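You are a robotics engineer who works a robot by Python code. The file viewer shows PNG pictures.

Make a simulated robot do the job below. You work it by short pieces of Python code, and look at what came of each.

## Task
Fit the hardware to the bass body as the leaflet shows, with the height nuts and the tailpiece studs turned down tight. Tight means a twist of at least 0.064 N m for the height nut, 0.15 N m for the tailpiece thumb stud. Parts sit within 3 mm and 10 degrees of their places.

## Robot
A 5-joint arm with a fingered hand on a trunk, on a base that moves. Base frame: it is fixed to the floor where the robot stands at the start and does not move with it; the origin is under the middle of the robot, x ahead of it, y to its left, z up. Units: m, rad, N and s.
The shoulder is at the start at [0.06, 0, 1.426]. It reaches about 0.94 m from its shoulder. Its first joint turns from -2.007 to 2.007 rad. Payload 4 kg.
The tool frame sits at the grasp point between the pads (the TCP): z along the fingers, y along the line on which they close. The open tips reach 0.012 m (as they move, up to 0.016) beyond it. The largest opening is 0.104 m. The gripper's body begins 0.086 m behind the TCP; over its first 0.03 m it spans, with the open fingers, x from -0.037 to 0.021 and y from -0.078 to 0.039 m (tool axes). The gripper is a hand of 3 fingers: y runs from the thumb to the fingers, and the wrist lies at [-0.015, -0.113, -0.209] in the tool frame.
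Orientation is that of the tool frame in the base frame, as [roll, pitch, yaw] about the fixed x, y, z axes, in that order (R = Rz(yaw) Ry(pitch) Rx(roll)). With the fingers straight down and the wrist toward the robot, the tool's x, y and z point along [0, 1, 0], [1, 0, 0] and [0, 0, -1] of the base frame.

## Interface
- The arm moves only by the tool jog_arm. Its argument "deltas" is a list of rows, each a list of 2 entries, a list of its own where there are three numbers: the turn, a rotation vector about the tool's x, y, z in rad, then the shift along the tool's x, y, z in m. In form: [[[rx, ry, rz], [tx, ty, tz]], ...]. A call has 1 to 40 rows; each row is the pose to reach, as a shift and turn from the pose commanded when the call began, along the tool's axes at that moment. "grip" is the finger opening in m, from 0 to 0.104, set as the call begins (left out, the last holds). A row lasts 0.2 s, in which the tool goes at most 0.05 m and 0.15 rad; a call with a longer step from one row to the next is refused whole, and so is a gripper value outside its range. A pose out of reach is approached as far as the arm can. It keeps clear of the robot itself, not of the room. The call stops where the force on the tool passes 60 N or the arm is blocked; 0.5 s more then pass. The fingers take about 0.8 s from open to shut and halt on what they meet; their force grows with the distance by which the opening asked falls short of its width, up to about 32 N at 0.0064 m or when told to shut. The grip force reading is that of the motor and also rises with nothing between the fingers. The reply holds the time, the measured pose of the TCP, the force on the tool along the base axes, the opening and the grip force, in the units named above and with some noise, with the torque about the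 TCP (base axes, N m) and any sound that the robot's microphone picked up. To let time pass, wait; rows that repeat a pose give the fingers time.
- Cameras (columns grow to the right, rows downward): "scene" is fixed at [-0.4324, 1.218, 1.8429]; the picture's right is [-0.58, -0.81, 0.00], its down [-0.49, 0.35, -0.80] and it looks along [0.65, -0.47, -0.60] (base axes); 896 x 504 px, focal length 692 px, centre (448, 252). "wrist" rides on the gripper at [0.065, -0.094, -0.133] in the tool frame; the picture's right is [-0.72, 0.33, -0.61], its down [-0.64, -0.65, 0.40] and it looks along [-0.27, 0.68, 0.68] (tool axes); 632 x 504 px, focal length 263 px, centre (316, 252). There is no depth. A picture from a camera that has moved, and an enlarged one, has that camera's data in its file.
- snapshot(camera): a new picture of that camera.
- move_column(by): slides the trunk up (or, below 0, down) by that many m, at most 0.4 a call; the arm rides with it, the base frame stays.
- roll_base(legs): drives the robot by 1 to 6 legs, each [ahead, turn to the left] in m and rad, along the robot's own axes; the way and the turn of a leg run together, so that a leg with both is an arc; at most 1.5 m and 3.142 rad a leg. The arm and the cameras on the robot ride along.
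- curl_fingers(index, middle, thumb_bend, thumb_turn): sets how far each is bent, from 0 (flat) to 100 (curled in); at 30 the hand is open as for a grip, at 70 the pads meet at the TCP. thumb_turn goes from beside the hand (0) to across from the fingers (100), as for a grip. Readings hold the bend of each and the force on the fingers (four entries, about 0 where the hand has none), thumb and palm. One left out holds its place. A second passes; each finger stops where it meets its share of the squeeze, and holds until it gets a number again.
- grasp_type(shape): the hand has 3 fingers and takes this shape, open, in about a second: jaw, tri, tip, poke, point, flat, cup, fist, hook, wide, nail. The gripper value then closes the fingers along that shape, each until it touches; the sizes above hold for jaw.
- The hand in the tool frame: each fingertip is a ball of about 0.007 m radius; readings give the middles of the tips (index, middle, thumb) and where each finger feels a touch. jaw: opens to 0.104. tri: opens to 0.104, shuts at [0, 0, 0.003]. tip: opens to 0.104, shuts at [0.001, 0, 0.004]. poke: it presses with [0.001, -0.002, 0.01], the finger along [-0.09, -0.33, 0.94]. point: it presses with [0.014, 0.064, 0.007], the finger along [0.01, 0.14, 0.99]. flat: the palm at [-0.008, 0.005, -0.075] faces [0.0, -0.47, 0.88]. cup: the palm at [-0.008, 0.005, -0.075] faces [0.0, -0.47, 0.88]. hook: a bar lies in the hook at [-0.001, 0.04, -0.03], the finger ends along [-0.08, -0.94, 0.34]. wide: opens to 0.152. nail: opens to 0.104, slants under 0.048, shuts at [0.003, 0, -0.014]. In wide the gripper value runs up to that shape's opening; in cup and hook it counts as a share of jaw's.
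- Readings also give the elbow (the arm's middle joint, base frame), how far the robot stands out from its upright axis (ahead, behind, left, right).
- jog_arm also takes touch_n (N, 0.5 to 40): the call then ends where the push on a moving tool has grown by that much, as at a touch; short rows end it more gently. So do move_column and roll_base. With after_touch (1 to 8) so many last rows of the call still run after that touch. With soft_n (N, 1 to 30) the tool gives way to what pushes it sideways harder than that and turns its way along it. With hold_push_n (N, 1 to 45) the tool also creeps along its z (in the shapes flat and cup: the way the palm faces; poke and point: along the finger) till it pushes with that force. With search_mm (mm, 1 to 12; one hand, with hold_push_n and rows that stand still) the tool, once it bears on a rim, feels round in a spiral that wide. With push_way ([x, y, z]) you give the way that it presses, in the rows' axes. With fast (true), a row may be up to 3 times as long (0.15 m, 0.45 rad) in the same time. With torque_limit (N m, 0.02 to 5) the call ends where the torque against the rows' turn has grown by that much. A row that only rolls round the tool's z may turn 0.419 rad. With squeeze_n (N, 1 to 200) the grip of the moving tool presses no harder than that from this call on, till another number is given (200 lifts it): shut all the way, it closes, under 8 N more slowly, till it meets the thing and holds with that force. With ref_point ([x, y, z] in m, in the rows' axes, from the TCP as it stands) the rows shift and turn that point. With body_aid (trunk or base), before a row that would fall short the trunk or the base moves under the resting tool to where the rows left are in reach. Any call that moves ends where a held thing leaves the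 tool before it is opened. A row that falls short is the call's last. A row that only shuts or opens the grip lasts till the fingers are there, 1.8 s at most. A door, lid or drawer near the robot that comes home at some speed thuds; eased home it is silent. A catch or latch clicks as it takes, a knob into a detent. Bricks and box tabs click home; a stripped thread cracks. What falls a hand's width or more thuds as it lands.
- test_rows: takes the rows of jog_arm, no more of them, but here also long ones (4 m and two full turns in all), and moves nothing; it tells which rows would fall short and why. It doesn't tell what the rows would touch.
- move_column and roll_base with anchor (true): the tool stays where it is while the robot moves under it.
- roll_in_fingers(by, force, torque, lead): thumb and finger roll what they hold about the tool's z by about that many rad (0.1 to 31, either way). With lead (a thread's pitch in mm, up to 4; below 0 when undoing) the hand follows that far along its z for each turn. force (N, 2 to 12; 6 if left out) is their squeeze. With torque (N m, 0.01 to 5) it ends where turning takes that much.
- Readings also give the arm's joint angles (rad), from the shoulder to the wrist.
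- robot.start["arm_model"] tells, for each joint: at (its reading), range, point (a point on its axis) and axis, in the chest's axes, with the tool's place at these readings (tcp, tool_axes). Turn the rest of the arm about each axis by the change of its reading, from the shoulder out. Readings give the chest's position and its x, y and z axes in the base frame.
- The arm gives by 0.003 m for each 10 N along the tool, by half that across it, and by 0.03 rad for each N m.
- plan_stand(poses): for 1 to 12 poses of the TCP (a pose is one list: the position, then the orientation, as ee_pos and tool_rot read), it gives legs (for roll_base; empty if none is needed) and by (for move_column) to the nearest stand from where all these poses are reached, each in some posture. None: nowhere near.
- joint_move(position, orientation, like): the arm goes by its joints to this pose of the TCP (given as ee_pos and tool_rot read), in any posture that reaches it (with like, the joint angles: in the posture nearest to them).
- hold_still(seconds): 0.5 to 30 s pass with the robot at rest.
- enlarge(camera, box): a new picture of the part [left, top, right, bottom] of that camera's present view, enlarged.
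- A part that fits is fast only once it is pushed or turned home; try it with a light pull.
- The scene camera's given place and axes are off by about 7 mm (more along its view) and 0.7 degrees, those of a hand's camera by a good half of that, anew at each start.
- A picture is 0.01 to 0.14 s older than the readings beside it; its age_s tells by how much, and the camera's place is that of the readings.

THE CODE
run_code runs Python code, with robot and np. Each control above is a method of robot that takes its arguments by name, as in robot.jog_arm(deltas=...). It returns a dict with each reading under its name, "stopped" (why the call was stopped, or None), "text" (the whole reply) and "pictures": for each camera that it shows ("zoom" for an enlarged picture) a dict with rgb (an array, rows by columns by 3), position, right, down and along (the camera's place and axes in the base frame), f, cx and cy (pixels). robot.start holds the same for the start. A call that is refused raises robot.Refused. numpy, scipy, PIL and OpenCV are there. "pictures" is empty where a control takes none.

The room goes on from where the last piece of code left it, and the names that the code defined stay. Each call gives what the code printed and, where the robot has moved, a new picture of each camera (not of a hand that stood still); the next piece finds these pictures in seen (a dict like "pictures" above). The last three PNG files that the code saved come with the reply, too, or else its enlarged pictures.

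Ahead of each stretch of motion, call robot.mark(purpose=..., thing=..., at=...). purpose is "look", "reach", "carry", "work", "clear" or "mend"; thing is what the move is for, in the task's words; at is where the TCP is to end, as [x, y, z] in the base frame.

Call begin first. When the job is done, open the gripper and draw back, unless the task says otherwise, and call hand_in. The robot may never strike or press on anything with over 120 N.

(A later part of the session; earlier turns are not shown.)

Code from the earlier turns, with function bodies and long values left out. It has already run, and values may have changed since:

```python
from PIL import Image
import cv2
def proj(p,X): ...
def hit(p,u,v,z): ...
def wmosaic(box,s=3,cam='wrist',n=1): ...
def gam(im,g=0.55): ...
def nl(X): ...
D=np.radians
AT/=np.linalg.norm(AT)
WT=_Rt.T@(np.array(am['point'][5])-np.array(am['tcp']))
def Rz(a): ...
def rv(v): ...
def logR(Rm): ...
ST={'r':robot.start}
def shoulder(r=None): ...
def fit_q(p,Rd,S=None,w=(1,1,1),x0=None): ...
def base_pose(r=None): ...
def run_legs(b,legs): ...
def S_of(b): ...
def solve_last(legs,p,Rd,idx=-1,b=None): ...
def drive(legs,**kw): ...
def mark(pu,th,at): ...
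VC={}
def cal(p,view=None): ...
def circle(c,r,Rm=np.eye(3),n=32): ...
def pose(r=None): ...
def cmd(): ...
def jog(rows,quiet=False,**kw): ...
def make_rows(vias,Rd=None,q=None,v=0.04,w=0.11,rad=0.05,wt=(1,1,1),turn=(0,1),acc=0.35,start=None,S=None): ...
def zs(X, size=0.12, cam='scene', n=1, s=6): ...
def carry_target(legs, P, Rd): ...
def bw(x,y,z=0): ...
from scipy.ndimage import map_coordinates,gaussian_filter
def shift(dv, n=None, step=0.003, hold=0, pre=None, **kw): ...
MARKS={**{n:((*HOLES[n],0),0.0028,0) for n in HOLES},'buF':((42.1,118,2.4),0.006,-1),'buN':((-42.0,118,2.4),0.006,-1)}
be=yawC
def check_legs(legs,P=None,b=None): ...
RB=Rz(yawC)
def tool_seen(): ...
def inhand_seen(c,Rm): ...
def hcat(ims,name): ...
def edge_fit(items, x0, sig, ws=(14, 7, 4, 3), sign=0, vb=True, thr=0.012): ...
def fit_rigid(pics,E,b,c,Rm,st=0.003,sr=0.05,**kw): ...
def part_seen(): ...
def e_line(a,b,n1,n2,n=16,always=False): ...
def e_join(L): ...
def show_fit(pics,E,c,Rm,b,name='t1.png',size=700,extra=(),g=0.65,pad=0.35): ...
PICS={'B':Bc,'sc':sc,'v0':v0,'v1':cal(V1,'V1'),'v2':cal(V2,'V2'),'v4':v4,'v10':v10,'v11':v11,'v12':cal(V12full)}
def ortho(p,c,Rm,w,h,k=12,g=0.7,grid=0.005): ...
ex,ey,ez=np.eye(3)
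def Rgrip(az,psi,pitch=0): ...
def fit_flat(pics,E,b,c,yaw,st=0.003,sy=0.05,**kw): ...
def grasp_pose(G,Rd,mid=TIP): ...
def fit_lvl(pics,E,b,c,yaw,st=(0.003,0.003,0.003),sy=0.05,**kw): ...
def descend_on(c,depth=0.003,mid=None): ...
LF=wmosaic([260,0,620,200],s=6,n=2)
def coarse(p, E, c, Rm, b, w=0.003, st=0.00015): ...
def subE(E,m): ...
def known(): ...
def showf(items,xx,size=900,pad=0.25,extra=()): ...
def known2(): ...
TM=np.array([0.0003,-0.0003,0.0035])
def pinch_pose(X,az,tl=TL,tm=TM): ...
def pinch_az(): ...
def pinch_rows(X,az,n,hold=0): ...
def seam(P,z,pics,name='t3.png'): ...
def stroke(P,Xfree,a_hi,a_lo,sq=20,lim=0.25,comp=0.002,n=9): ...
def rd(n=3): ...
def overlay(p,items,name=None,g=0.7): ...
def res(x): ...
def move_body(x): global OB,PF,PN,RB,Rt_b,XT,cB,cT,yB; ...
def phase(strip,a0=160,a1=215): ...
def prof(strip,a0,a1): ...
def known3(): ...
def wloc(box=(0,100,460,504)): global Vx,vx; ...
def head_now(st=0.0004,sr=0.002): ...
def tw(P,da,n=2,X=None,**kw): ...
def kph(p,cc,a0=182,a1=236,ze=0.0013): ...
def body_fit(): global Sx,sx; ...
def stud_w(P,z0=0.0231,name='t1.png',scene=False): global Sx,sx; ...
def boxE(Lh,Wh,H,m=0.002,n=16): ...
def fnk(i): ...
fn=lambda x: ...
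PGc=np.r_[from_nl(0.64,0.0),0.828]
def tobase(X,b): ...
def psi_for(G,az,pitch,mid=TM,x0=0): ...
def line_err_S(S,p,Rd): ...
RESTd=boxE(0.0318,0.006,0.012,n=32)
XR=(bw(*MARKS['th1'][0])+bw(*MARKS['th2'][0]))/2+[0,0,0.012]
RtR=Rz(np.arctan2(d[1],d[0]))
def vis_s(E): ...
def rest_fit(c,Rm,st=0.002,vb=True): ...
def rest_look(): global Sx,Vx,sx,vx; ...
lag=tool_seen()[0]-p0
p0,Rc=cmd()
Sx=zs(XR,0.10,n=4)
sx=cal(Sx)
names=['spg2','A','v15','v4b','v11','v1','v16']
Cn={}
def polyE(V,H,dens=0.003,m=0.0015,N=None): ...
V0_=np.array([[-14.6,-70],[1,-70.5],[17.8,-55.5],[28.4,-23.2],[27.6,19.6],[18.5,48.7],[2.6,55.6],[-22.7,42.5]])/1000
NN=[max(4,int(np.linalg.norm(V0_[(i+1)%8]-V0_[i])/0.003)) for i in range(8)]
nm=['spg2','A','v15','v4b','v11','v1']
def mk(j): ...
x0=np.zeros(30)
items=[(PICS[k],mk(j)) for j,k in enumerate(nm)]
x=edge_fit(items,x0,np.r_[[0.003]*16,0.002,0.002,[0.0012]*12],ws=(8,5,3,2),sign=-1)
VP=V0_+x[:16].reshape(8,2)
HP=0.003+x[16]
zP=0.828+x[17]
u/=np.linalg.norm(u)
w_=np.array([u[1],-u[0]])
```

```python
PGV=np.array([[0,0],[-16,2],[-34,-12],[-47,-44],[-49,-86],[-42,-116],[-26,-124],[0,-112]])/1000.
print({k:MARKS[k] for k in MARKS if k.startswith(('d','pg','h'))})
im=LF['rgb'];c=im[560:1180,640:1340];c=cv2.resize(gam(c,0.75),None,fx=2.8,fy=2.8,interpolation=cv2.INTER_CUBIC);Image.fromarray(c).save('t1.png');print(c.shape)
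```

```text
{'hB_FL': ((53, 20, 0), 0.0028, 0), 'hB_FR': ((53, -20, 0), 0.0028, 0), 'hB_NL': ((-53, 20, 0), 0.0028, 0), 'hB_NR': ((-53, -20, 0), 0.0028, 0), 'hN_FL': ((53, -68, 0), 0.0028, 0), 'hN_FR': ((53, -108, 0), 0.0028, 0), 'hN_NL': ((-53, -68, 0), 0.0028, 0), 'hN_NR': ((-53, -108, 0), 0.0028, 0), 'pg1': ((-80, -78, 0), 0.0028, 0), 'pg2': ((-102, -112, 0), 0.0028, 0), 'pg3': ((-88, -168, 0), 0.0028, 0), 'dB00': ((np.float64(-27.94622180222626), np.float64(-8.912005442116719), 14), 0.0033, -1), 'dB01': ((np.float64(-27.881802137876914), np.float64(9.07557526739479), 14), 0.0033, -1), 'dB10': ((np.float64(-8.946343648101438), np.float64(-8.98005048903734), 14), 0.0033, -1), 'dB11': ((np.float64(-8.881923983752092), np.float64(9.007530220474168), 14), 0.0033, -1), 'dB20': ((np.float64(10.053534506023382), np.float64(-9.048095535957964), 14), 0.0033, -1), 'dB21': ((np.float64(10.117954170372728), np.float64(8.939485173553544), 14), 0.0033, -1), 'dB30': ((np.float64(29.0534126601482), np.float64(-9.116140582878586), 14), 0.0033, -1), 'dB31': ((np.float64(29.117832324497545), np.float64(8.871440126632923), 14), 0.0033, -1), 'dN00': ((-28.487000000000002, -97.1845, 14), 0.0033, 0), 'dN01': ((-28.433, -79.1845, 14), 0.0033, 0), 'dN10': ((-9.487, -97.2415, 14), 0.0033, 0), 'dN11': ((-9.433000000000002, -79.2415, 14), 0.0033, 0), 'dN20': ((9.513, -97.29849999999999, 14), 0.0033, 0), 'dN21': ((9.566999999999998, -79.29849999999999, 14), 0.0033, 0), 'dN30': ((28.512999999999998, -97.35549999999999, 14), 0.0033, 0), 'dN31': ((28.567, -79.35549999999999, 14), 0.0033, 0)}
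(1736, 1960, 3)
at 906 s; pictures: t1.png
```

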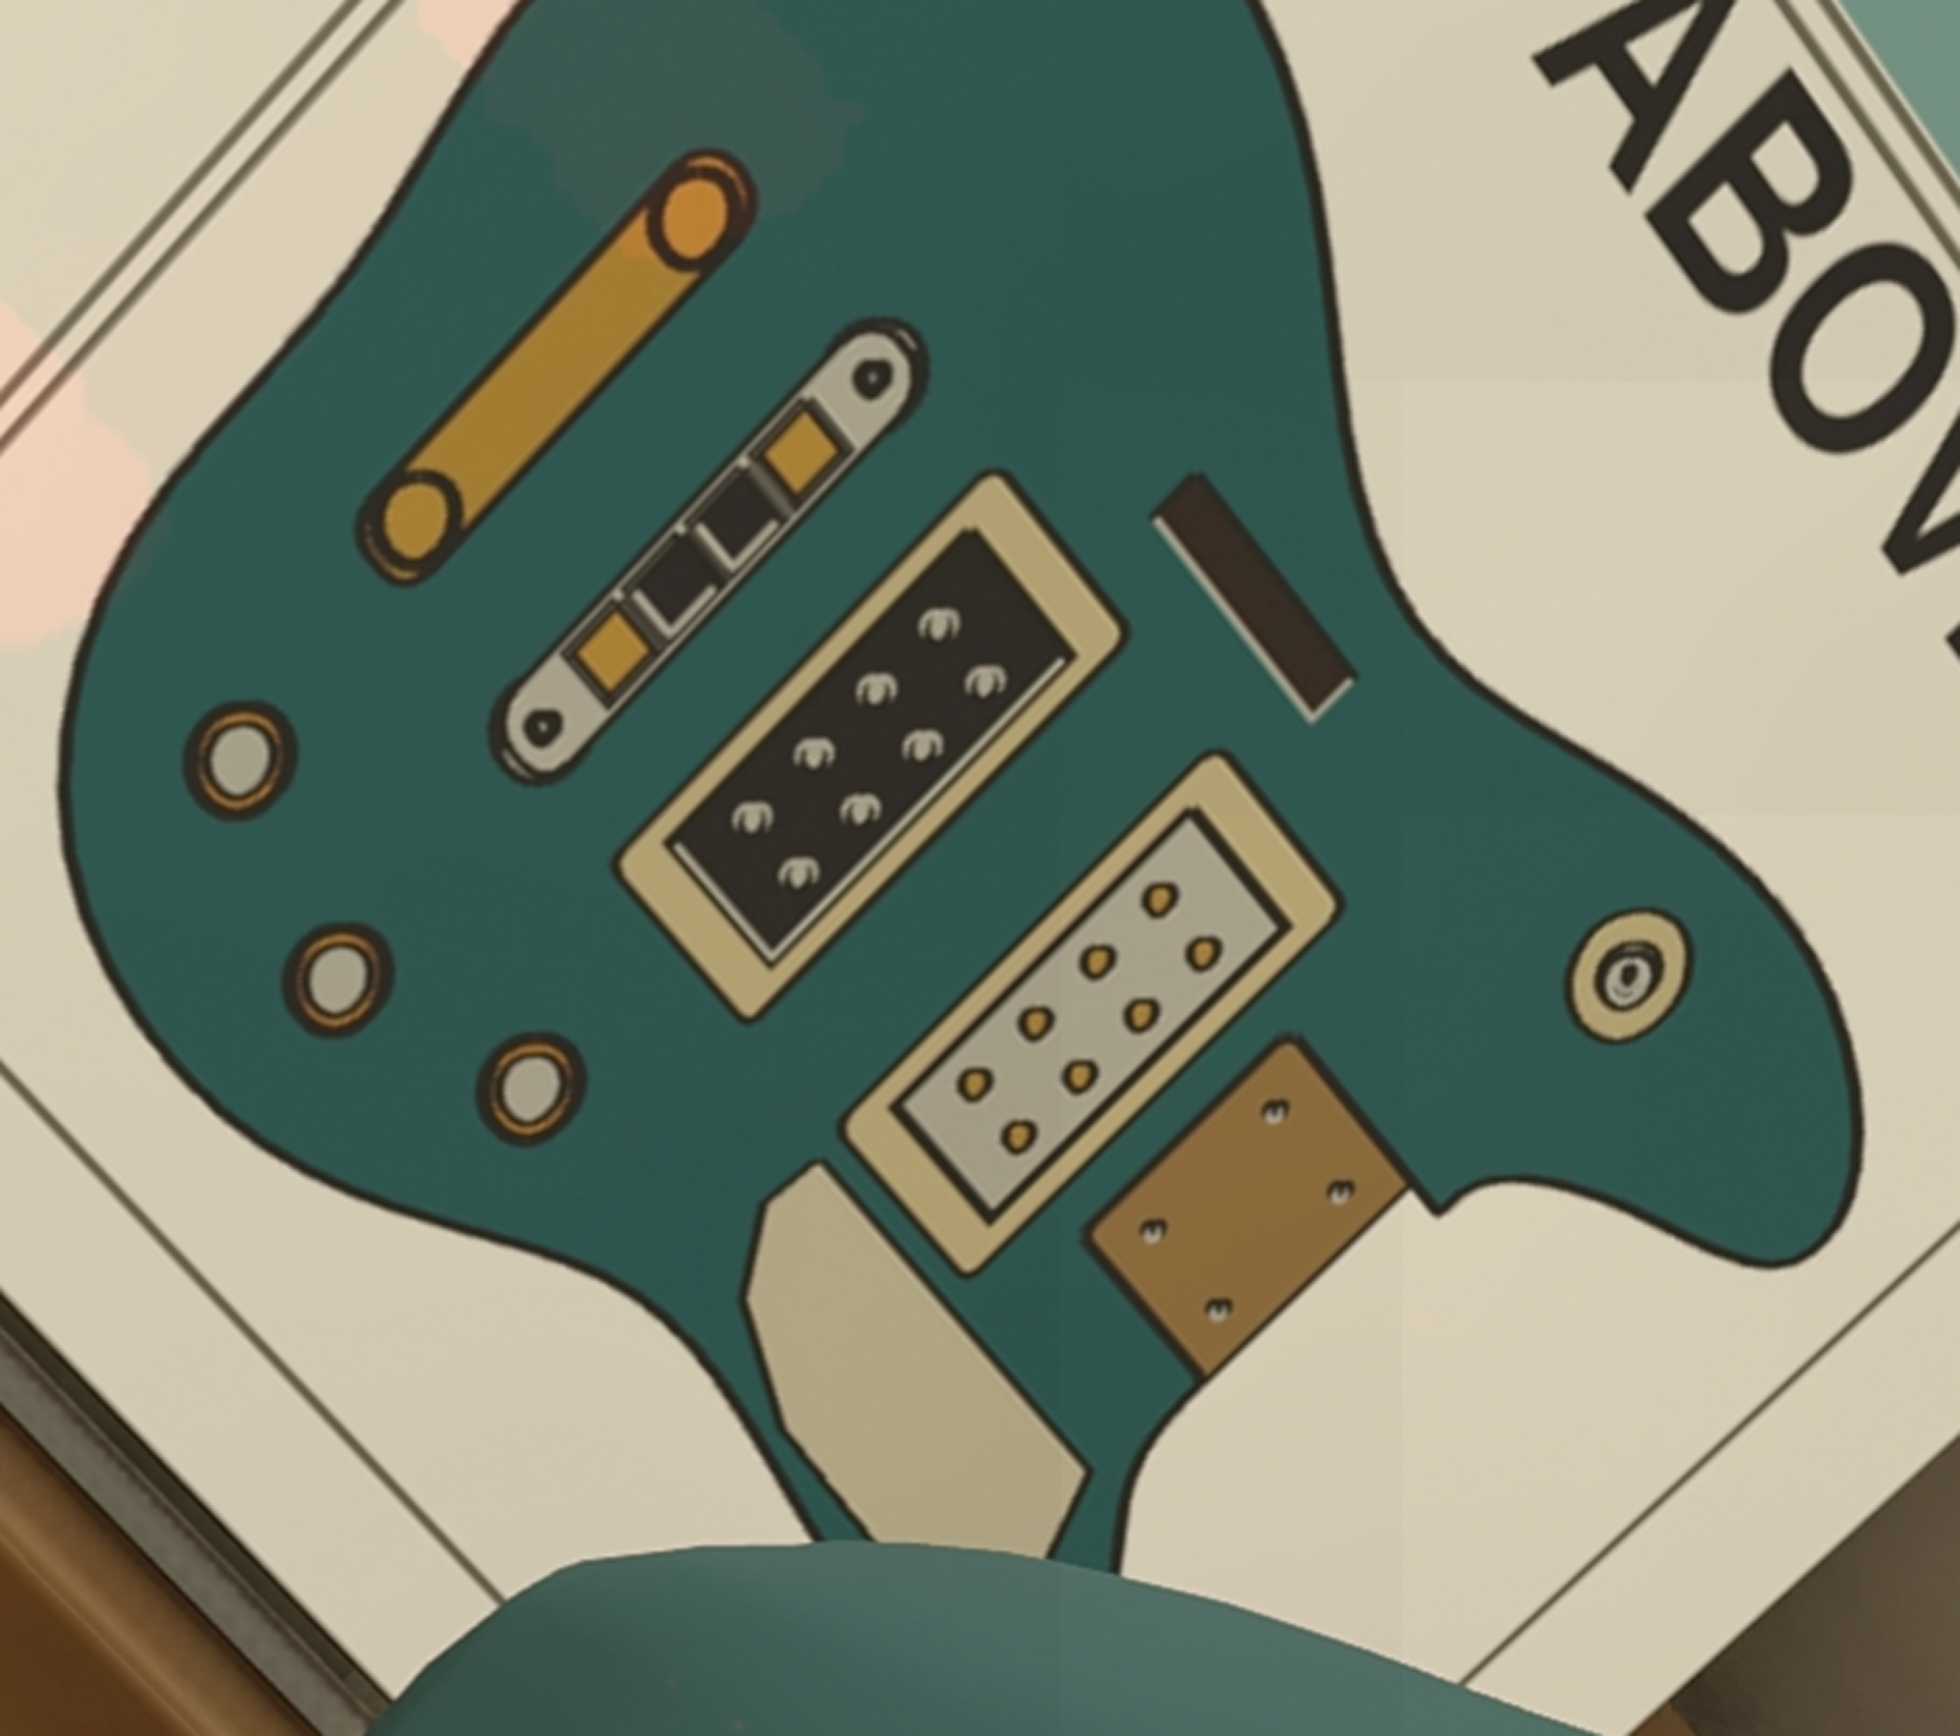

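```python
src=np.array([[42,118],[-42,118],[-104,110],[-120,56],[-104,2],[98,-180],[28.5,-79],[28.5,-97],[9.5,-79],[9.5,-97],[-9.5,-79],[-9.5,-97],[-28.5,-79],[-28.5,-97]],float)
dst=np.array([[696,217],[417,519],[240,760],[338,979],[531,1089],[1629,976],[1160,899],[1203,953],[1097,961],[1141,1015],[1036,1023],[1080,1076],[974,1084],[1018,1137]],float)
Hh,_=cv2.findHomography(src,dst);ap=lambda H_,P: cv2.perspectiveTransform(np.asarray(P,float)[None],H_)[0]
print(np.round(ap(np.linalg.inv(Hh),dst)-src,2).tolist())
print(np.round(ap(np.linalg.inv(Hh),[[819,1160],[764,1204],[743,1299],[784,1430],[1091,1471]]),1))
g=gaussian_filter(c.astype(float).sum(2),1.5)
def linefit(a,b,n=20):
    a,b=np.array(a,float),np.array(b,float);t=(b-a)/np.linalg.norm(b-a);nn=np.array([t[1],-t[0]]);s=np.linspace(-3.5,3.5,71);out=[]
    for k in np.linspace(0.15,0.85,n):
        P=a+(b-a)*k+s[:,None]*nn;U=ap(Hh,P);v=map_coordinates(g,[U[:,1],U[:,0]],order=1);i=v.argmin()
        l=np.where(v[:i]>(v[:10].mean()+v[i])/2)[0];r_=np.where(v[i:]>(v[-10:].mean()+v[i])/2)[0]
        if len(l) and len(r_): out.append((s[l[-1]]+s[i+r_[0]])/2)
    return round(float(np.median(out)),2)
for a,b in[((59,-115),(59,-61)),((59,-61),(-59,-61)),((-59,-61),(-59,-115)),((-59,-115),(59,-115)),((59,-27),(59,27)),((59,27),(-59,27)),((-59,27),(-59,-27)),((-59,-27),(59,-27))]: print(a,b,linefit(a,b))
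V_=PGV*1000+[-68,-62]
for i in(0,1,2,7): print(V_[i],V_[(i+1)%8],linefit(V_[i],V_[(i+1)%8]))
print(linefit(V_[7]+(V_[6]-V_[7])*0.7,V_[7]))
```

```text
[[-0.0, -0.04], [0.04, 0.01], [-0.14, 0.03], [0.09, 0.03], [-0.01, -0.2], [-0.06, -0.16], [0.07, -0.01], [-0.01, 0.14], [-0.01, 0.15], [-0.02, 0.04], [0.08, -0.06], [0.11, -0.06], [-0.03, 0.11], [-0.1, 0.02]]
[[ -65.8  -64.2]
 [ -81.6  -62.1]
 [ -99.4  -76. ]
 [-112.3 -108.7]
 [ -65.  -175.8]]
(59, -115) (59, -61) 0.0
(59, -61) (-59, -61) 0.35
(-59, -61) (-59, -115) -0.5
(-59, -115) (59, -115) -0.15
(59, -27) (59, 27) -0.1
(59, 27) (-59, 27) 0.25
(-59, 27) (-59, -27) -0.35
(-59, -27) (59, -27) -0.3
[-68. -62.] [-84. -60.] -1.25
[-84. -60.] [-102.  -74.] -2.25
[-102.  -74.] [-115. -106.] -2.4
[ -68. -174.] [-68. -62.] 2.53
2.3
at 906 s; pictures: none, as the robot has not moved
```

```python
PGO=np.array([-0.024,-0.064])      # model origin: on top, near the centroid
A_=0;cx_=np.zeros(2)
for i in range(8):
    a,b_=PGV[i],PGV[(i+1)%8];k=a[0]*b_[1]-a[1]*b_[0];A_+=k/2;cx_+=k*(a+b_)/6
print('area',A_,'centroid',cx_/A_)
PGE=polyE(PGV-PGO,0.0025,dens=0.0025);PINS=np.array([[-14,-14,0],[-36,-48,0],[-22,-104,0]])/1000.-np.r_[PGO,0]
yP=be+D(-86.01-90);cP=np.r_[PGc[:2],zP]+Rz(be)@np.r_[VP[0],0]+Rz(yP)@np.r_[PGO,0]
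cP,yP=fit_lvl([PICS['spg2'],PICS['v15'],PICS['v4b']],PGE,0.0004,cP,yP,sign=-1,ws=(6,4,2));print(cP,nl(cP),np.degrees(yP-be))
XP=bw(-66+PGO[0]*1000,-64+PGO[1]*1000,2.5);RtP=RB.copy();print(XP,nl(XP))
c1,y1=fit_flat([PICS['v1']],PGE,0.0004,cP,yP,sign=-1,ws=(12,6,4,2))
show_fit([PICS['v1']],PGE,c1,Rz(y1),0.0004,size=1100,pad=0.1,g=0.5,extra=[circle(c1+Rz(y1)@P-[0,0,0.009],0.002) for P in PINS])
azP=np.degrees(yP-be)+180-1.35
GP=cP+Rz(yP)@[0,-0.002,0]
b=base_pose()
for ps in(-9,-11,-13):
    Rh=Rgrip(azP,ps,-0.6);p=GP-Rh@TM;L=solve_last([[-0.9,0]],p,Rh);check_legs(L);b1=run_legs(b,L)
    Qp=Rh.T@Rz(yP);tp=Rh.T@(cP-p);Rt_=RtP@Qp.T;pt=XP-Rt_@tp;L2=solve_last([[0.8,0]],pt,Rt_,b=b1);S2=S_of(run_legs(b1,L2))
    print(ps,[ (np.round(np.degrees(fit_q(pt,Rt_,S2,x0=[D(74),s*2.9])[0]),1)) for s in(1,-1)])
```

```text
area 0.005127 centroid [-0.0222 -0.0628]
edge fit n 287 inl 238 med 0.46 sd [0.05 0.1  0.09 0.56]
[0.6264 0.1517 0.8285] [ 0.6445 -0.0036] -176.0216651725833
[0.3053 0.9017 0.8669] [0.5134 0.8017]
edge fit n 111 inl 111 med 0.21 sd [0.14 0.3  3.98]
legs [[-0.949, 0.0]] err [0.]
base nl [0.1098 0.0169] head 88.9 r 0.539 q1 -97.3
  clear {'legL': 0.059, 'legR': 0.105, 'wall': 0.057, 'edge': 0.155, 'stool': 0.242}
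legs [[0.813, 0.0]] err [0.]
base nl [0.125  0.8303] head 88.9 r 0.398 q1 -102.1
-9 [array([ 75.5, 165.4]), array([  75.5, -194.6])]
legs [[-0.923, 0.0]] err [0.]
base nl [0.1102 0.0426] head 88.9 r 0.543 q1 -99.9
  clear {'legL': 0.059, 'legR': 0.119, 'wall': 0.083, 'edge': 0.155, 'stool': 0.242}
legs [[0.803, 0.0]] err [0.]
base nl [0.1253 0.8456] head 88.9 r 0.401 q1 -104.3
-11 [array([ 76. , 162.3]), array([  76. , -197.7])]
legs [[-0.897, 0.0]] err [-0.]
base nl [0.1107 0.068 ] head 88.9 r 0.548 q1 -102.5
  clear {'legL': 0.059, 'legR': 0.133, 'wall': 0.108, 'edge': 0.155, 'stool': 0.242}
legs [[0.793, 0.0]] err [-0.]
base nl [0.1256 0.8607] head 88.9 r 0.405 q1 -106.4
-13 [array([ 76.5, 159.3]), array([  76.5, -200.7])]
at 906 s; pictures: t1.png
```

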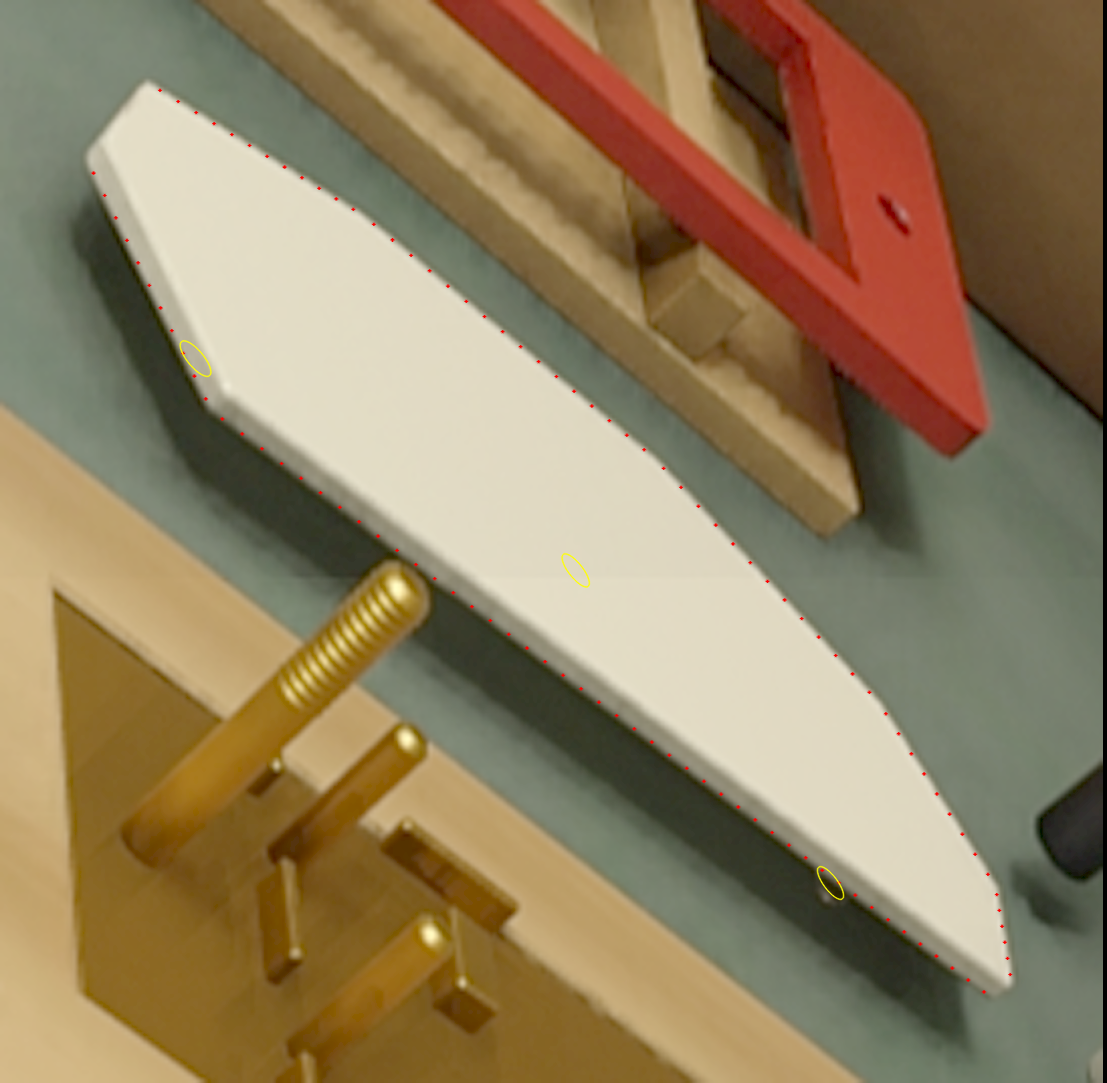

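```python
Rh=Rgrip(azP,-11,-0.6);p=GP-Rh@TM;L=solve_last([[-0.9,0]],p,Rh);check_legs(L,P=cmd()[0])
mark('reach','pickguard',p)
r=drive(L)
if not r['stopped']:
    ps=psi_for(GP,azP,-0.6,x0=-11);print('psi',ps);Rh=Rgrip(azP,ps,-0.6);p,q=grasp_pose(GP,Rh,TM);print(np.degrees(q))
    rows=make_rows([p+[0,0,0.07],p+[0,0,0.028]],q=q,v=0.03,rad=0.025,turn=(0,0.8));t=robot.test_rows(deltas=rows)['text'];print(t)
    if t.startswith('every'): jog(rows,grip=0.062)
```

```text
legs [[-0.923, 0.0]] err [0.]
base nl [0.1102 0.0426] head 88.9 r 0.543 q1 -99.9
  clear {'legL': 0.059, 'legR': 0.119, 'wall': 0.083, 'edge': 0.155, 'stool': 0.242}
  hand nl [[0.69, 0.89], [0.68, 0.66], [0.68, 0.43], [0.67, 0.2], [0.67, -0.03]]
t 910.9 p [0.6597 0.1039 0.9371] yawY 12.53 z [ 0.0513 -0.17  ] F [0.0, -0.8, 0.6] T [0.03, 0.01, 0.02] gap 0.0317 gf 0.1 ff [0.1, 0.1, 0.0, 0.0, 0.0, 0.0] | stops so far: 1, the hardest at 80 N
  base [0.0987 0.047  1.789 ] [0.1071 0.0219] 88.57162663547997
psi -9.35055871211759
resid deg [-0. -0. -0.]
[ -1.5857 -15.101 ]
every row is in reach
fingertips at the last pose, as now bent (base frame): [[0.647, 0.159, 0.856], [0.622, 0.151, 0.908], [0.604, 0.147, 0.857]]
t 912.6 p [0.6271 0.1536 0.861 ] yawY 16.69 z [ 0.0598 -0.1567] F [-0.6, -0.3, 1.1] T [-0.01, 0.01, -0.03] gap 0.0604 gf 0.2 ff [0.0, 0.0, 0.0, 0.1, 0.1, 0.1] | stops so far: 1, the hardest at 80 N
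at 913 s; pictures: scene, wrist
```

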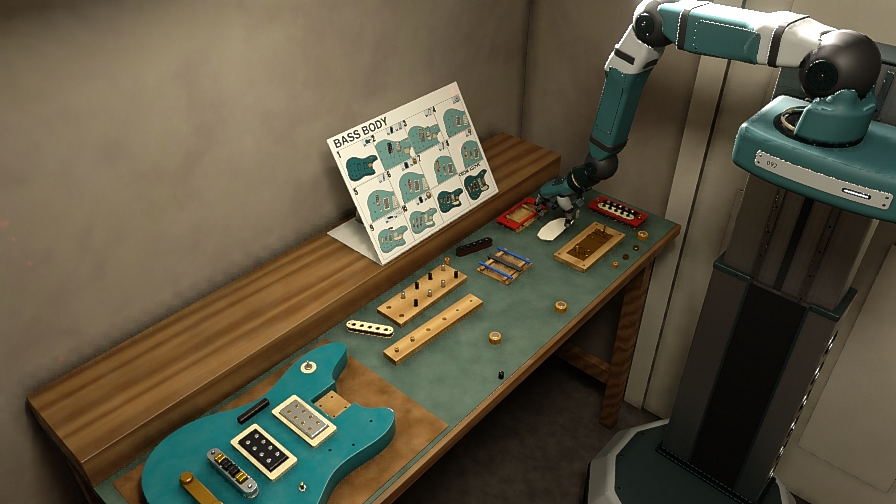

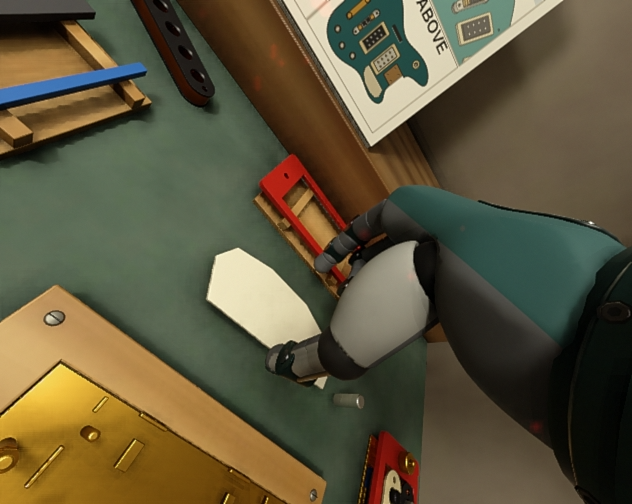

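```python
Vx=wmosaic([150,190,400,420],s=4);vx=cal(Vx);VC['now']=np.zeros(6);PICS['v18']=vx
x_,y_,z_=PGE[0].T
PGv=subE(PGE,(y_<0.012)|((x_<-0.005)&(y_<0.03))|((x_>0.02)&(y_>0.055)))
c1=coarse(vx,PGv,cP,Rz(yP),0.0004,w=0.004)
c2,y2=fit_lvl([vx],PGv,0.0004,c1,yP,st=(0.002,0.002,0.002),sign=-1,ws=(8,5,3,2));print(np.round((c2-cP)*1000,2),np.degrees(y2-yP))
c3,y3=fit_flat([vx],PGv,0.0004,hit(vx,*proj(vx,c2),cP[2]),y2,sign=-1,ws=(5,3,2));print(np.round((c3-cP)*1000,2),np.degrees(y3-yP))
pp,RR_=pose();tips=[pp+RR_@np.array(ST['r']['fingertips'][i]) for i in(0,2)]
show_fit([vx],PGv,c2,Rz(y2),0.0004,size=1000,pad=0.25,extra=[circle(np.r_[t_[:2],cP[2]],0.008) for t_ in tips])
LF2=wmosaic([310,0,450,120],s=6,n=1);hcat([gam(LF2['rgb'],0.8)],'t2.png')
SK=wmosaic([440,215,700,400],s=6,cam='scene',n=2);PICS['sk']=cal(SK)
```

```text
edge fit n 76 inl 76 med 0.09 sd [0.11 0.05 0.17 1.05]
[-0.98 -0.51  1.09] -0.0053967841464831945
edge fit n 67 inl 59 med 0.38 sd [0.05 0.05 1.44]
[-0.09 -0.41  0.  ] 0.3895745923602654
at 913 s; pictures: t1.png, t2.png
```

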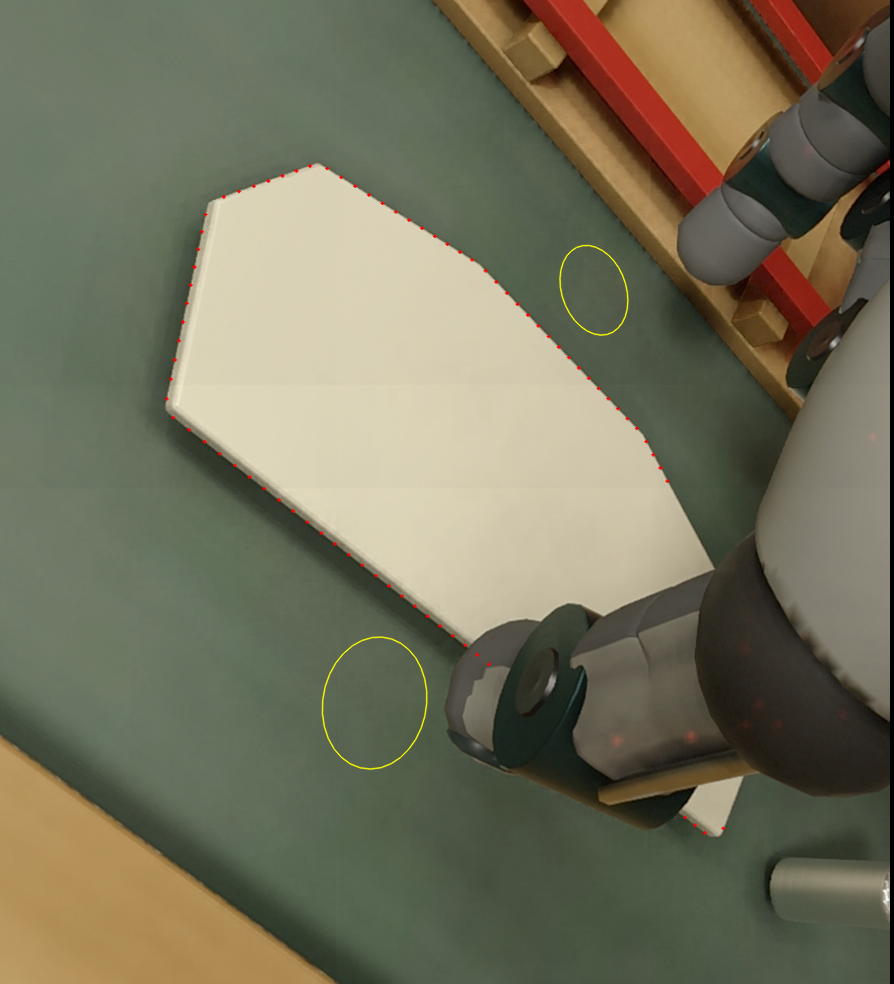

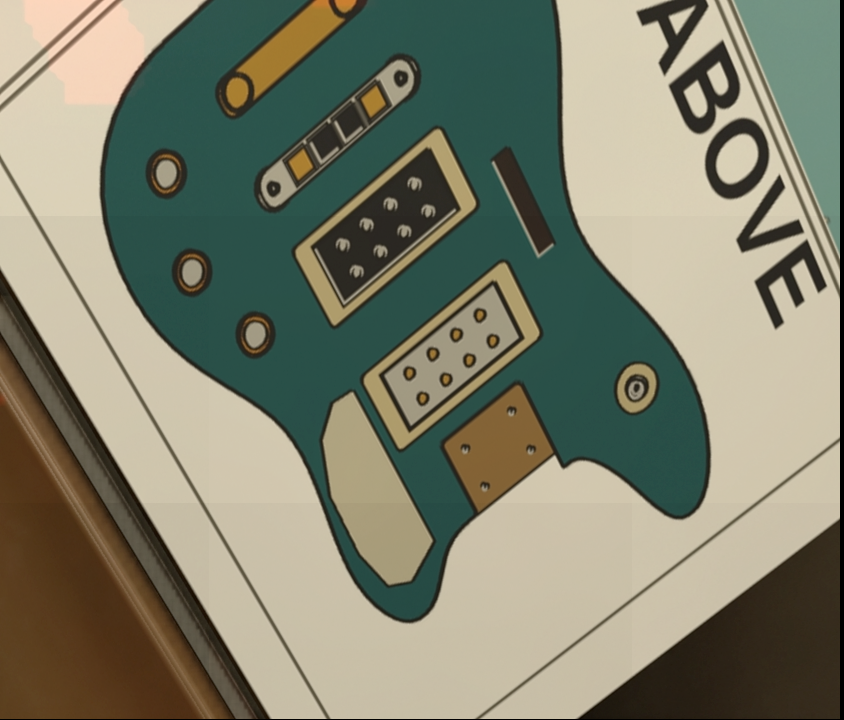

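```python
cP2,yP2=c2,y2
GP=cP2+Rz(yP2)@[0,-0.002,0]
r=descend_on(GP,0.0004,TM);print(r['fingertips'],r.get('touch'))
pp,RR_=pose();print('ball mid - plate top',np.round((pp+RR_@TM-GP)*1000,2))
if not r['stopped'] and max(r['finger forces'])<3:
    r=jog([[[0,0,0],[0,0,0]]]*4,grip=0.0,squeeze_n=10);print(r['fingertips'],r.get('touch'))
    Vx=wmosaic([150,190,400,420],s=4);vx=cal(Vx)
    PGv=subE(PGE,(y_<-0.008)|((x_<-0.005)&(y_<-0.005))|((x_>0.02)&(y_<-0.003)))
    c1=coarse(vx,PGv,cP2,Rz(yP2),0.0004,w=0.004)
    c4,R4=fit_rigid([vx],PGv,0.0004,c1,Rz(yP2),st=0.002,sr=0.03,sign=-1,ws=(10,6,3,2));print(np.round((c4-cP2)*1000,2),np.degrees(logR(Rz(yP2).T@R4)))
    inhand_seen(c4,R4);show_fit([vx],PGv,c4,R4,0.0004,size=1000,pad=0.45)
```

```text
descend [ -0.74  -0.09 -28.68]
t 914.5 p [0.6244 0.1535 0.8323] yawY 16.64 z [ 0.0547 -0.1572] F [0.7, 0.6, 2.9] T [-0.04, 0.09, -0.03] gap 0.0607 gf 0.1 ff [0.1, 0.0, 0.0, 0.0, 2.8, 0.0] | touch: [-, -, [0.0041, -0.0436, 0.0108]] / stops so far: 1, the hardest at 80 N
[[-0.0002, 0.038, 0.0043], [-0.0088, -0.004, -0.0477], [0.0002, -0.0387, 0.0026]] [None, None, [0.0041, -0.0436, 0.0108]]
ball mid - plate top [ 0.31 -1.8   0.05]
t 916.2 p [0.624  0.1533 0.8322] yawY 16.64 z [ 0.0547 -0.1572] F [-1.5, 0.1, 2.6] T [0.0, 0.05, 0.02] gap 0.0429 gf 10.2 ff [9.9, 0.0, 0.1, 0.0, 10.6, 0.1] | mean force: [-0.83, 0.12, 3.12] / touch: [[-0.0001, 0.0207, 0.0036], -, [-0.0004, -0.0295, 0.004]] / stops so far: 1, the hardest at 80 N
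[[0.0003, 0.0255, 0.0039], [-0.0093, -0.0031, -0.0511], [-0.0018, -0.033, 0.0026]] [[-0.0001, 0.0207, 0.0036], None, [-0.0004, -0.0295, 0.004]]
edge fit n 53 inl 53 med 0.08 sd [0.66 0.07 0.97 9.33 7.78 5.08]
[-2.3  -1.51  0.24] [-0.1438  0.1379  0.419 ]
in hand (seen) mm [-0.53 -2.23  3.37] [ 15.11  -0.12 177.58] lag mm [-0.91 -2.35  1.76]
at 916 s; pictures: scene, wrist, t1.png
```

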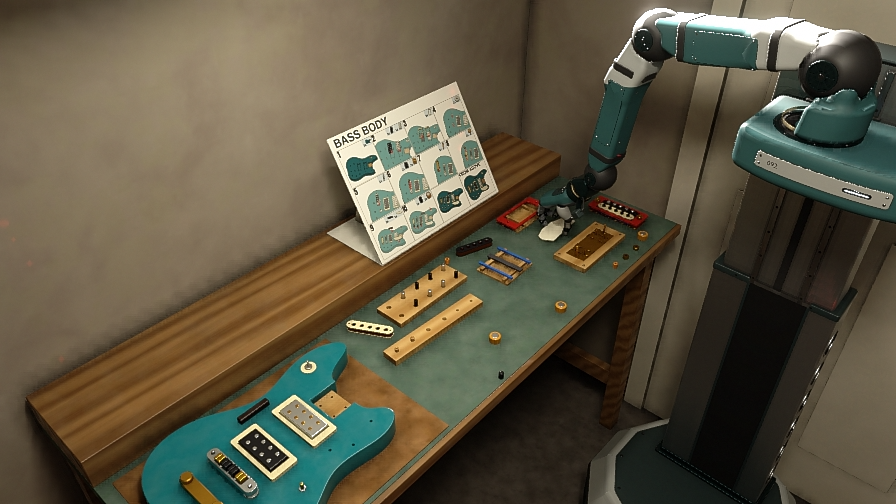

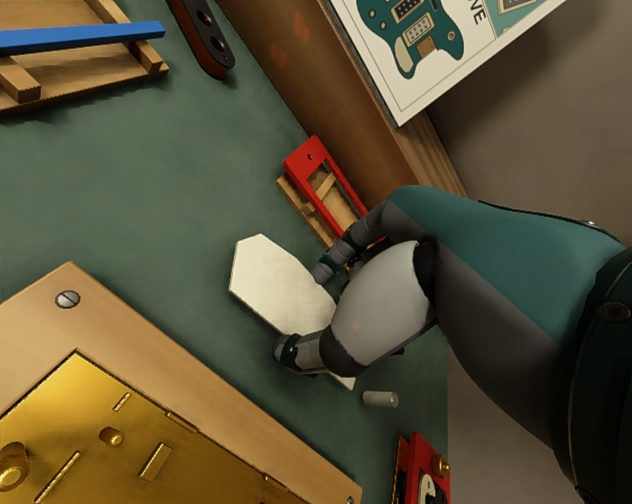

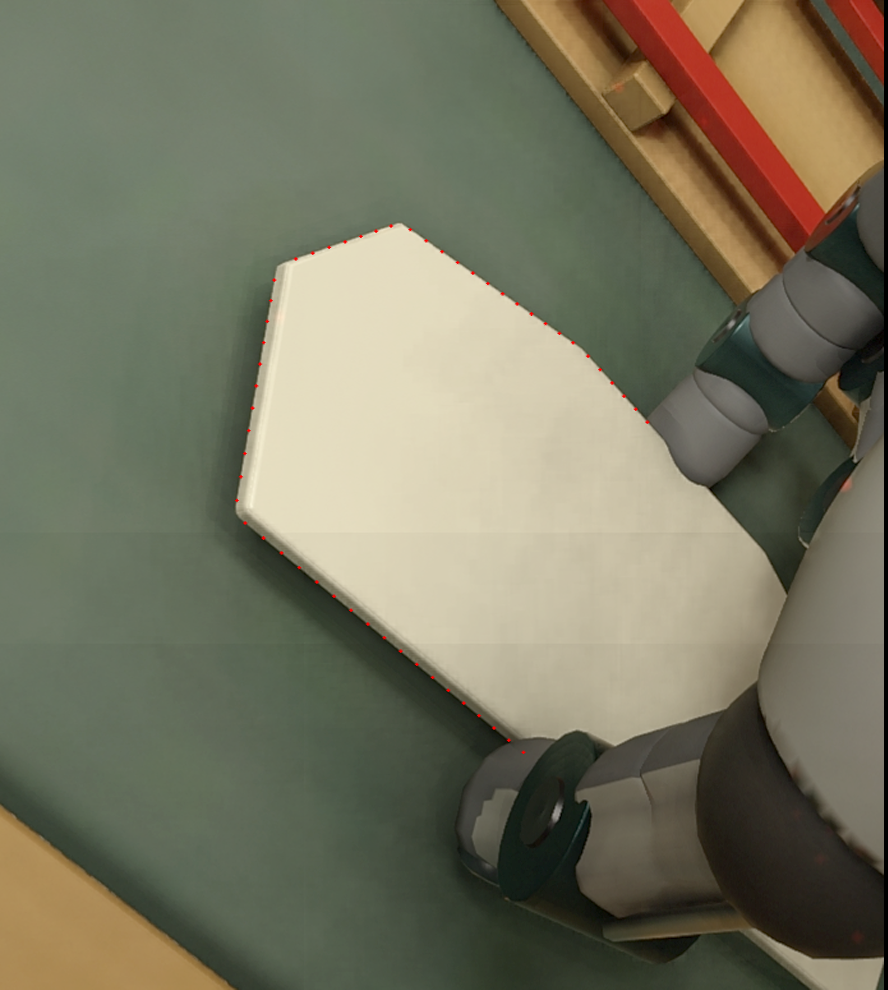

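```python
mark('carry','pickguard',XP)
p0,Rc=cmd()
r=jog([[[0,0,0],(Rc.T@np.array([0,0,z])).tolist()] for z in(0.002,0.005,0.010,0.018,0.028,0.038)]);print(r['fingertips'],r.get('touch'))
def pg_inhand(vb=True):
    global Vx,vx
    Vx=wmosaic([190,200,400,420],s=4);vx=cal(Vx);VC['now']=np.zeros(6);c,Rm=part_seen()
    c1=coarse(vx,PGv,c,Rm,0.0004,w=0.004)
    c4,R4=fit_rigid([vx],PGv,0.0004,c1,Rm,st=0.002,sr=0.03,sign=-1,ws=(10,6,3,2));print('tilt deg',np.degrees(R4[2,:2]))
    inhand_seen(c4,R4)
    if vb: show_fit([vx],PGv,c4,R4,0.0004,size=900,pad=0.45)
    return c4,R4
c4,R4=pg_inhand()
```

```text
t 917.8 p [0.6252 0.1548 0.8701] yawY 16.73 z [ 0.0571 -0.1543] F [-0.3, 0.3, -0.6] T [-0.03, -0.01, -0.01] gap 0.0426 gf 10.1 ff [8.9, 0.1, 0.1, 0.0, 8.9, 0.0] | touch: [[0.0002, 0.0207, 0.0041], -, [-0.0004, -0.028, 0.0025]] / stops so far: 1, the hardest at 80 N
[[0.0003, 0.0255, 0.0039], [-0.0088, -0.0023, -0.0592], [-0.0014, -0.0306, 0.0027]] [[0.0002, 0.0207, 0.0041], None, [-0.0004, -0.028, 0.0025]]
edge fit n 53 inl 53 med 0.06 sd [0.62 0.07 0.89 8.43 7.22 4.84]
tilt deg [ 0.0674 -0.3452]
in hand (seen) mm [-0.52 -1.82  3.43] [ 15.12  -0.89 177.81] lag mm [-0.77  0.12 -0.82]
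at 918 s; pictures: scene, wrist, t1.png
```

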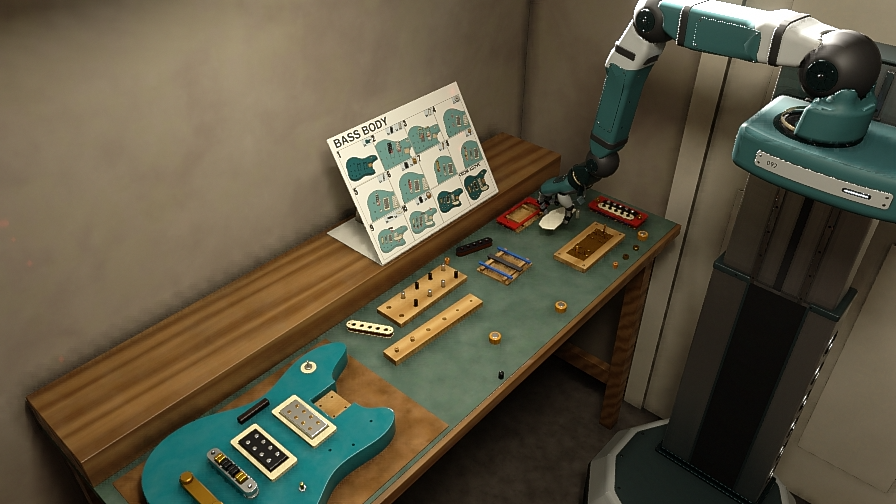

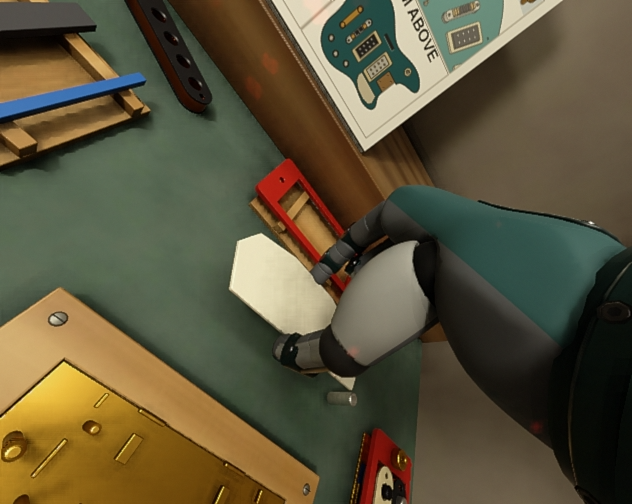

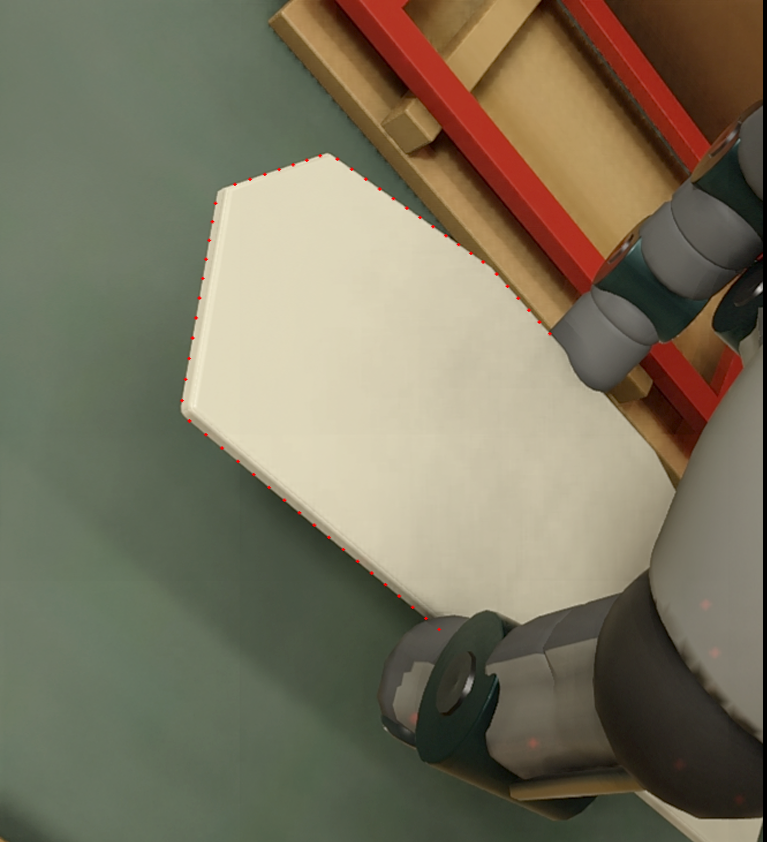

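```python
_fit_q0=fit_q
def fit_q(p,Rd,S=None,w=(1,1,1),x0=None):
    S=shoulder() if S is None else S
    if x0 is None:
        a=Rd@AT;d=np.asarray(p)[:2]-S[:2];x0=[0,0] if a[:2]@d>0 else [D(75),2.88]
    return _fit_q0(p,Rd,S,w,x0)
t_,Q=ST['ih'];Rtool_t=RtP@Q.T;pt=XP-Rtool_t@t_
L=solve_last([[0.8,0]],pt,Rtool_t);check_legs(L)
Pc,Rcar=carry_target(L,np.r_[pt[:2],0.96],Rtool_t);q,e=fit_q(Pc,Rcar);print(nl(Pc),np.degrees(q),np.degrees(e))
p0,Rc=cmd()
V=[p0+[0,0,0.06],np.r_[(p0[:2]*0.5+Pc[:2]*0.5),0.985],np.r_[Pc[:2],0.98],Pc]
rows=make_rows(V,q=q,v=0.03,w=0.115,rad=0.04,turn=(0.1,1.0));t=robot.test_rows(deltas=rows)['text'];print(len(rows),t)
low=[]
for a,b_ in rows:
    Rr=Rc@rv(a);P=p0+Rc@b_;X=P+Rr@t_+(Rr@Q@np.c_[PGV-PGO,np.full(8,-0.01)].T).T;low.append((round(X[:,2].min(),3),round(nl(P+Rr@WT)[0],2)))
print(low)
```

```text
legs [[0.814, 0.0]] err [0.]
base nl [0.1263 0.8371] head 88.6 r 0.396 q1 -102.7
  clear {'legL': 0.125, 'legR': 0.112, 'wall': 0.064, 'edge': 0.157, 'stool': 0.345}
[ 0.4915 -0.0128] [ 75.7529 164.3659] [-0.0004 -0.      0.0004]
33 would fall short: row 32 (row 32: the arm can't take that pose from this posture; short by 0.008 m and 6.213 rad; another posture of the arm reaches the last pose; with body_aid the robot looks for a place from which the rows are in reach)
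fingertips at the last pose, as now bent (base frame): [[0.456, 0.101, 0.956], [0.483, 0.105, 1.02], [0.511, 0.114, 0.957]]
[(np.float64(0.866), np.float64(0.53)), (np.float64(0.881), np.float64(0.53)), (np.float64(0.888), np.float64(0.54)), (np.float64(0.893), np.float64(0.54)), (np.float64(0.898), np.float64(0.55)), (np.float64(0.902), np.float64(0.55)), (np.float64(0.906), np.float64(0.55)), (np.float64(0.91), np.float64(0.55)), (np.float64(0.913), np.float64(0.56)), (np.float64(0.917), np.float64(0.56)), (np.float64(0.92), np.float64(0.56)), (np.float64(0.924), np.float64(0.56)), (np.float64(0.928), np.float64(0.56)), (np.float64(0.933), np.float64(0.56)), (np.float64(0.938), np.float64(0.56)), (np.float64(0.941), np.float64(0.57)), (np.float64(0.944), np.float64(0.57)), (np.float64(0.948), np.float64(0.57)), (np.float64(0.951), np.float64(0.57)), (np.float64(0.953), np.float64(0.57)), (np.float64(0.955), np.float64(0.57)), (np.float64(0.955), np.float64(0.58)), (np.float64(0.956), np.float64(0.58)), (np.float64(0.957), np.float64(0.58)), (np.float64(0.957), np.float64(0.58)), (np.float64(0.957), np.float64(0.59)), (np.float64(0.957), np.float64(0.59)), (np.float64(0.957), np.float64(0.59)), (np.float64(0.958), np.float64(0.59)), (np.float64(0.958), np.float64(0.6)), (np.float64(0.955), np.float64(0.6)), (np.float64(0.95), np.float64(0.6)), (np.float64(0.947), np.float64(0.61))]
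at 918 s; pictures: scene, wrist
```

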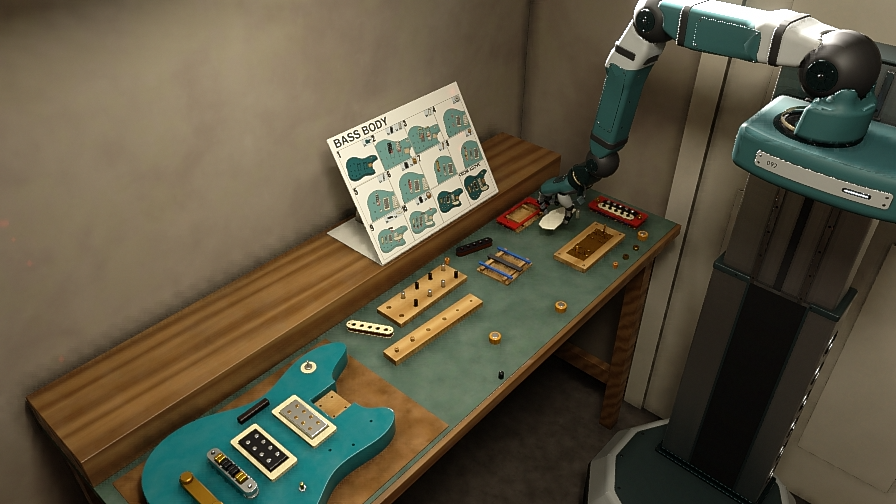

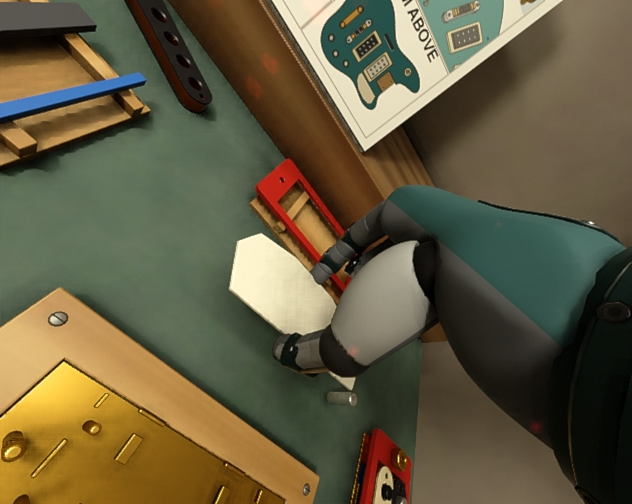

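```python
def unwrap(rows):
    out=[];prev=np.zeros(3)
    for a,b_ in rows:
        a=np.array(a);n=np.linalg.norm(a)
        if n>1e-6:
            a2=a-2*np.pi*a/n
            if np.linalg.norm(a2-prev)<np.linalg.norm(a-prev): a=a2
        prev=a;out.append([a.tolist(),b_])
    return out
rows=unwrap(rows);t=robot.test_rows(deltas=rows)['text'];print(t)
if t.startswith('every'):
    r=jog(rows);print(r['joint angles'],r['fingertips'],r.get('touch'))
    c4,R4=pg_inhand()
```

```text
every row is in reach
fingertips at the last pose, as now bent (base frame): [[0.456, 0.101, 0.956], [0.483, 0.105, 1.02], [0.511, 0.114, 0.957]]
t 924.9 p [0.4789 0.1057 0.9601] yawY -166.96 z [-0.0539  0.1612] F [0.1, 0.2, 0.9] T [-0.02, 0.02, 0.0] gap 0.0431 gf 10.2 ff [9.7, 0.0, 0.0, 0.0, 9.6, 0.1] | touch: [[0.0018, 0.0212, 0.0041], -, [-0.0004, -0.0269, 0.0031]] / stops so far: 1, the hardest at 80 N
[1.778, 1.309, 0.0, 1.424, 0.0, 1.089, 2.871] [[0.0008, 0.0248, 0.0051], [-0.0088, -0.0023, -0.0592], [-0.0007, -0.0322, 0.0019]] [[0.0018, 0.0212, 0.0041], None, [-0.0004, -0.0269, 0.0031]]
edge fit n 46 inl 45 med 0.15 sd [ 1.34  0.13  1.91 13.12 19.03  7.32]
tilt deg [-0.451   1.2965]
in hand (seen) mm [-0.74  0.48  6.13] [ 13.12  -0.41 177.4 ] lag mm [-0.04 -0.18 -0.71]
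at 925 s; pictures: scene, wrist, t1.png
```

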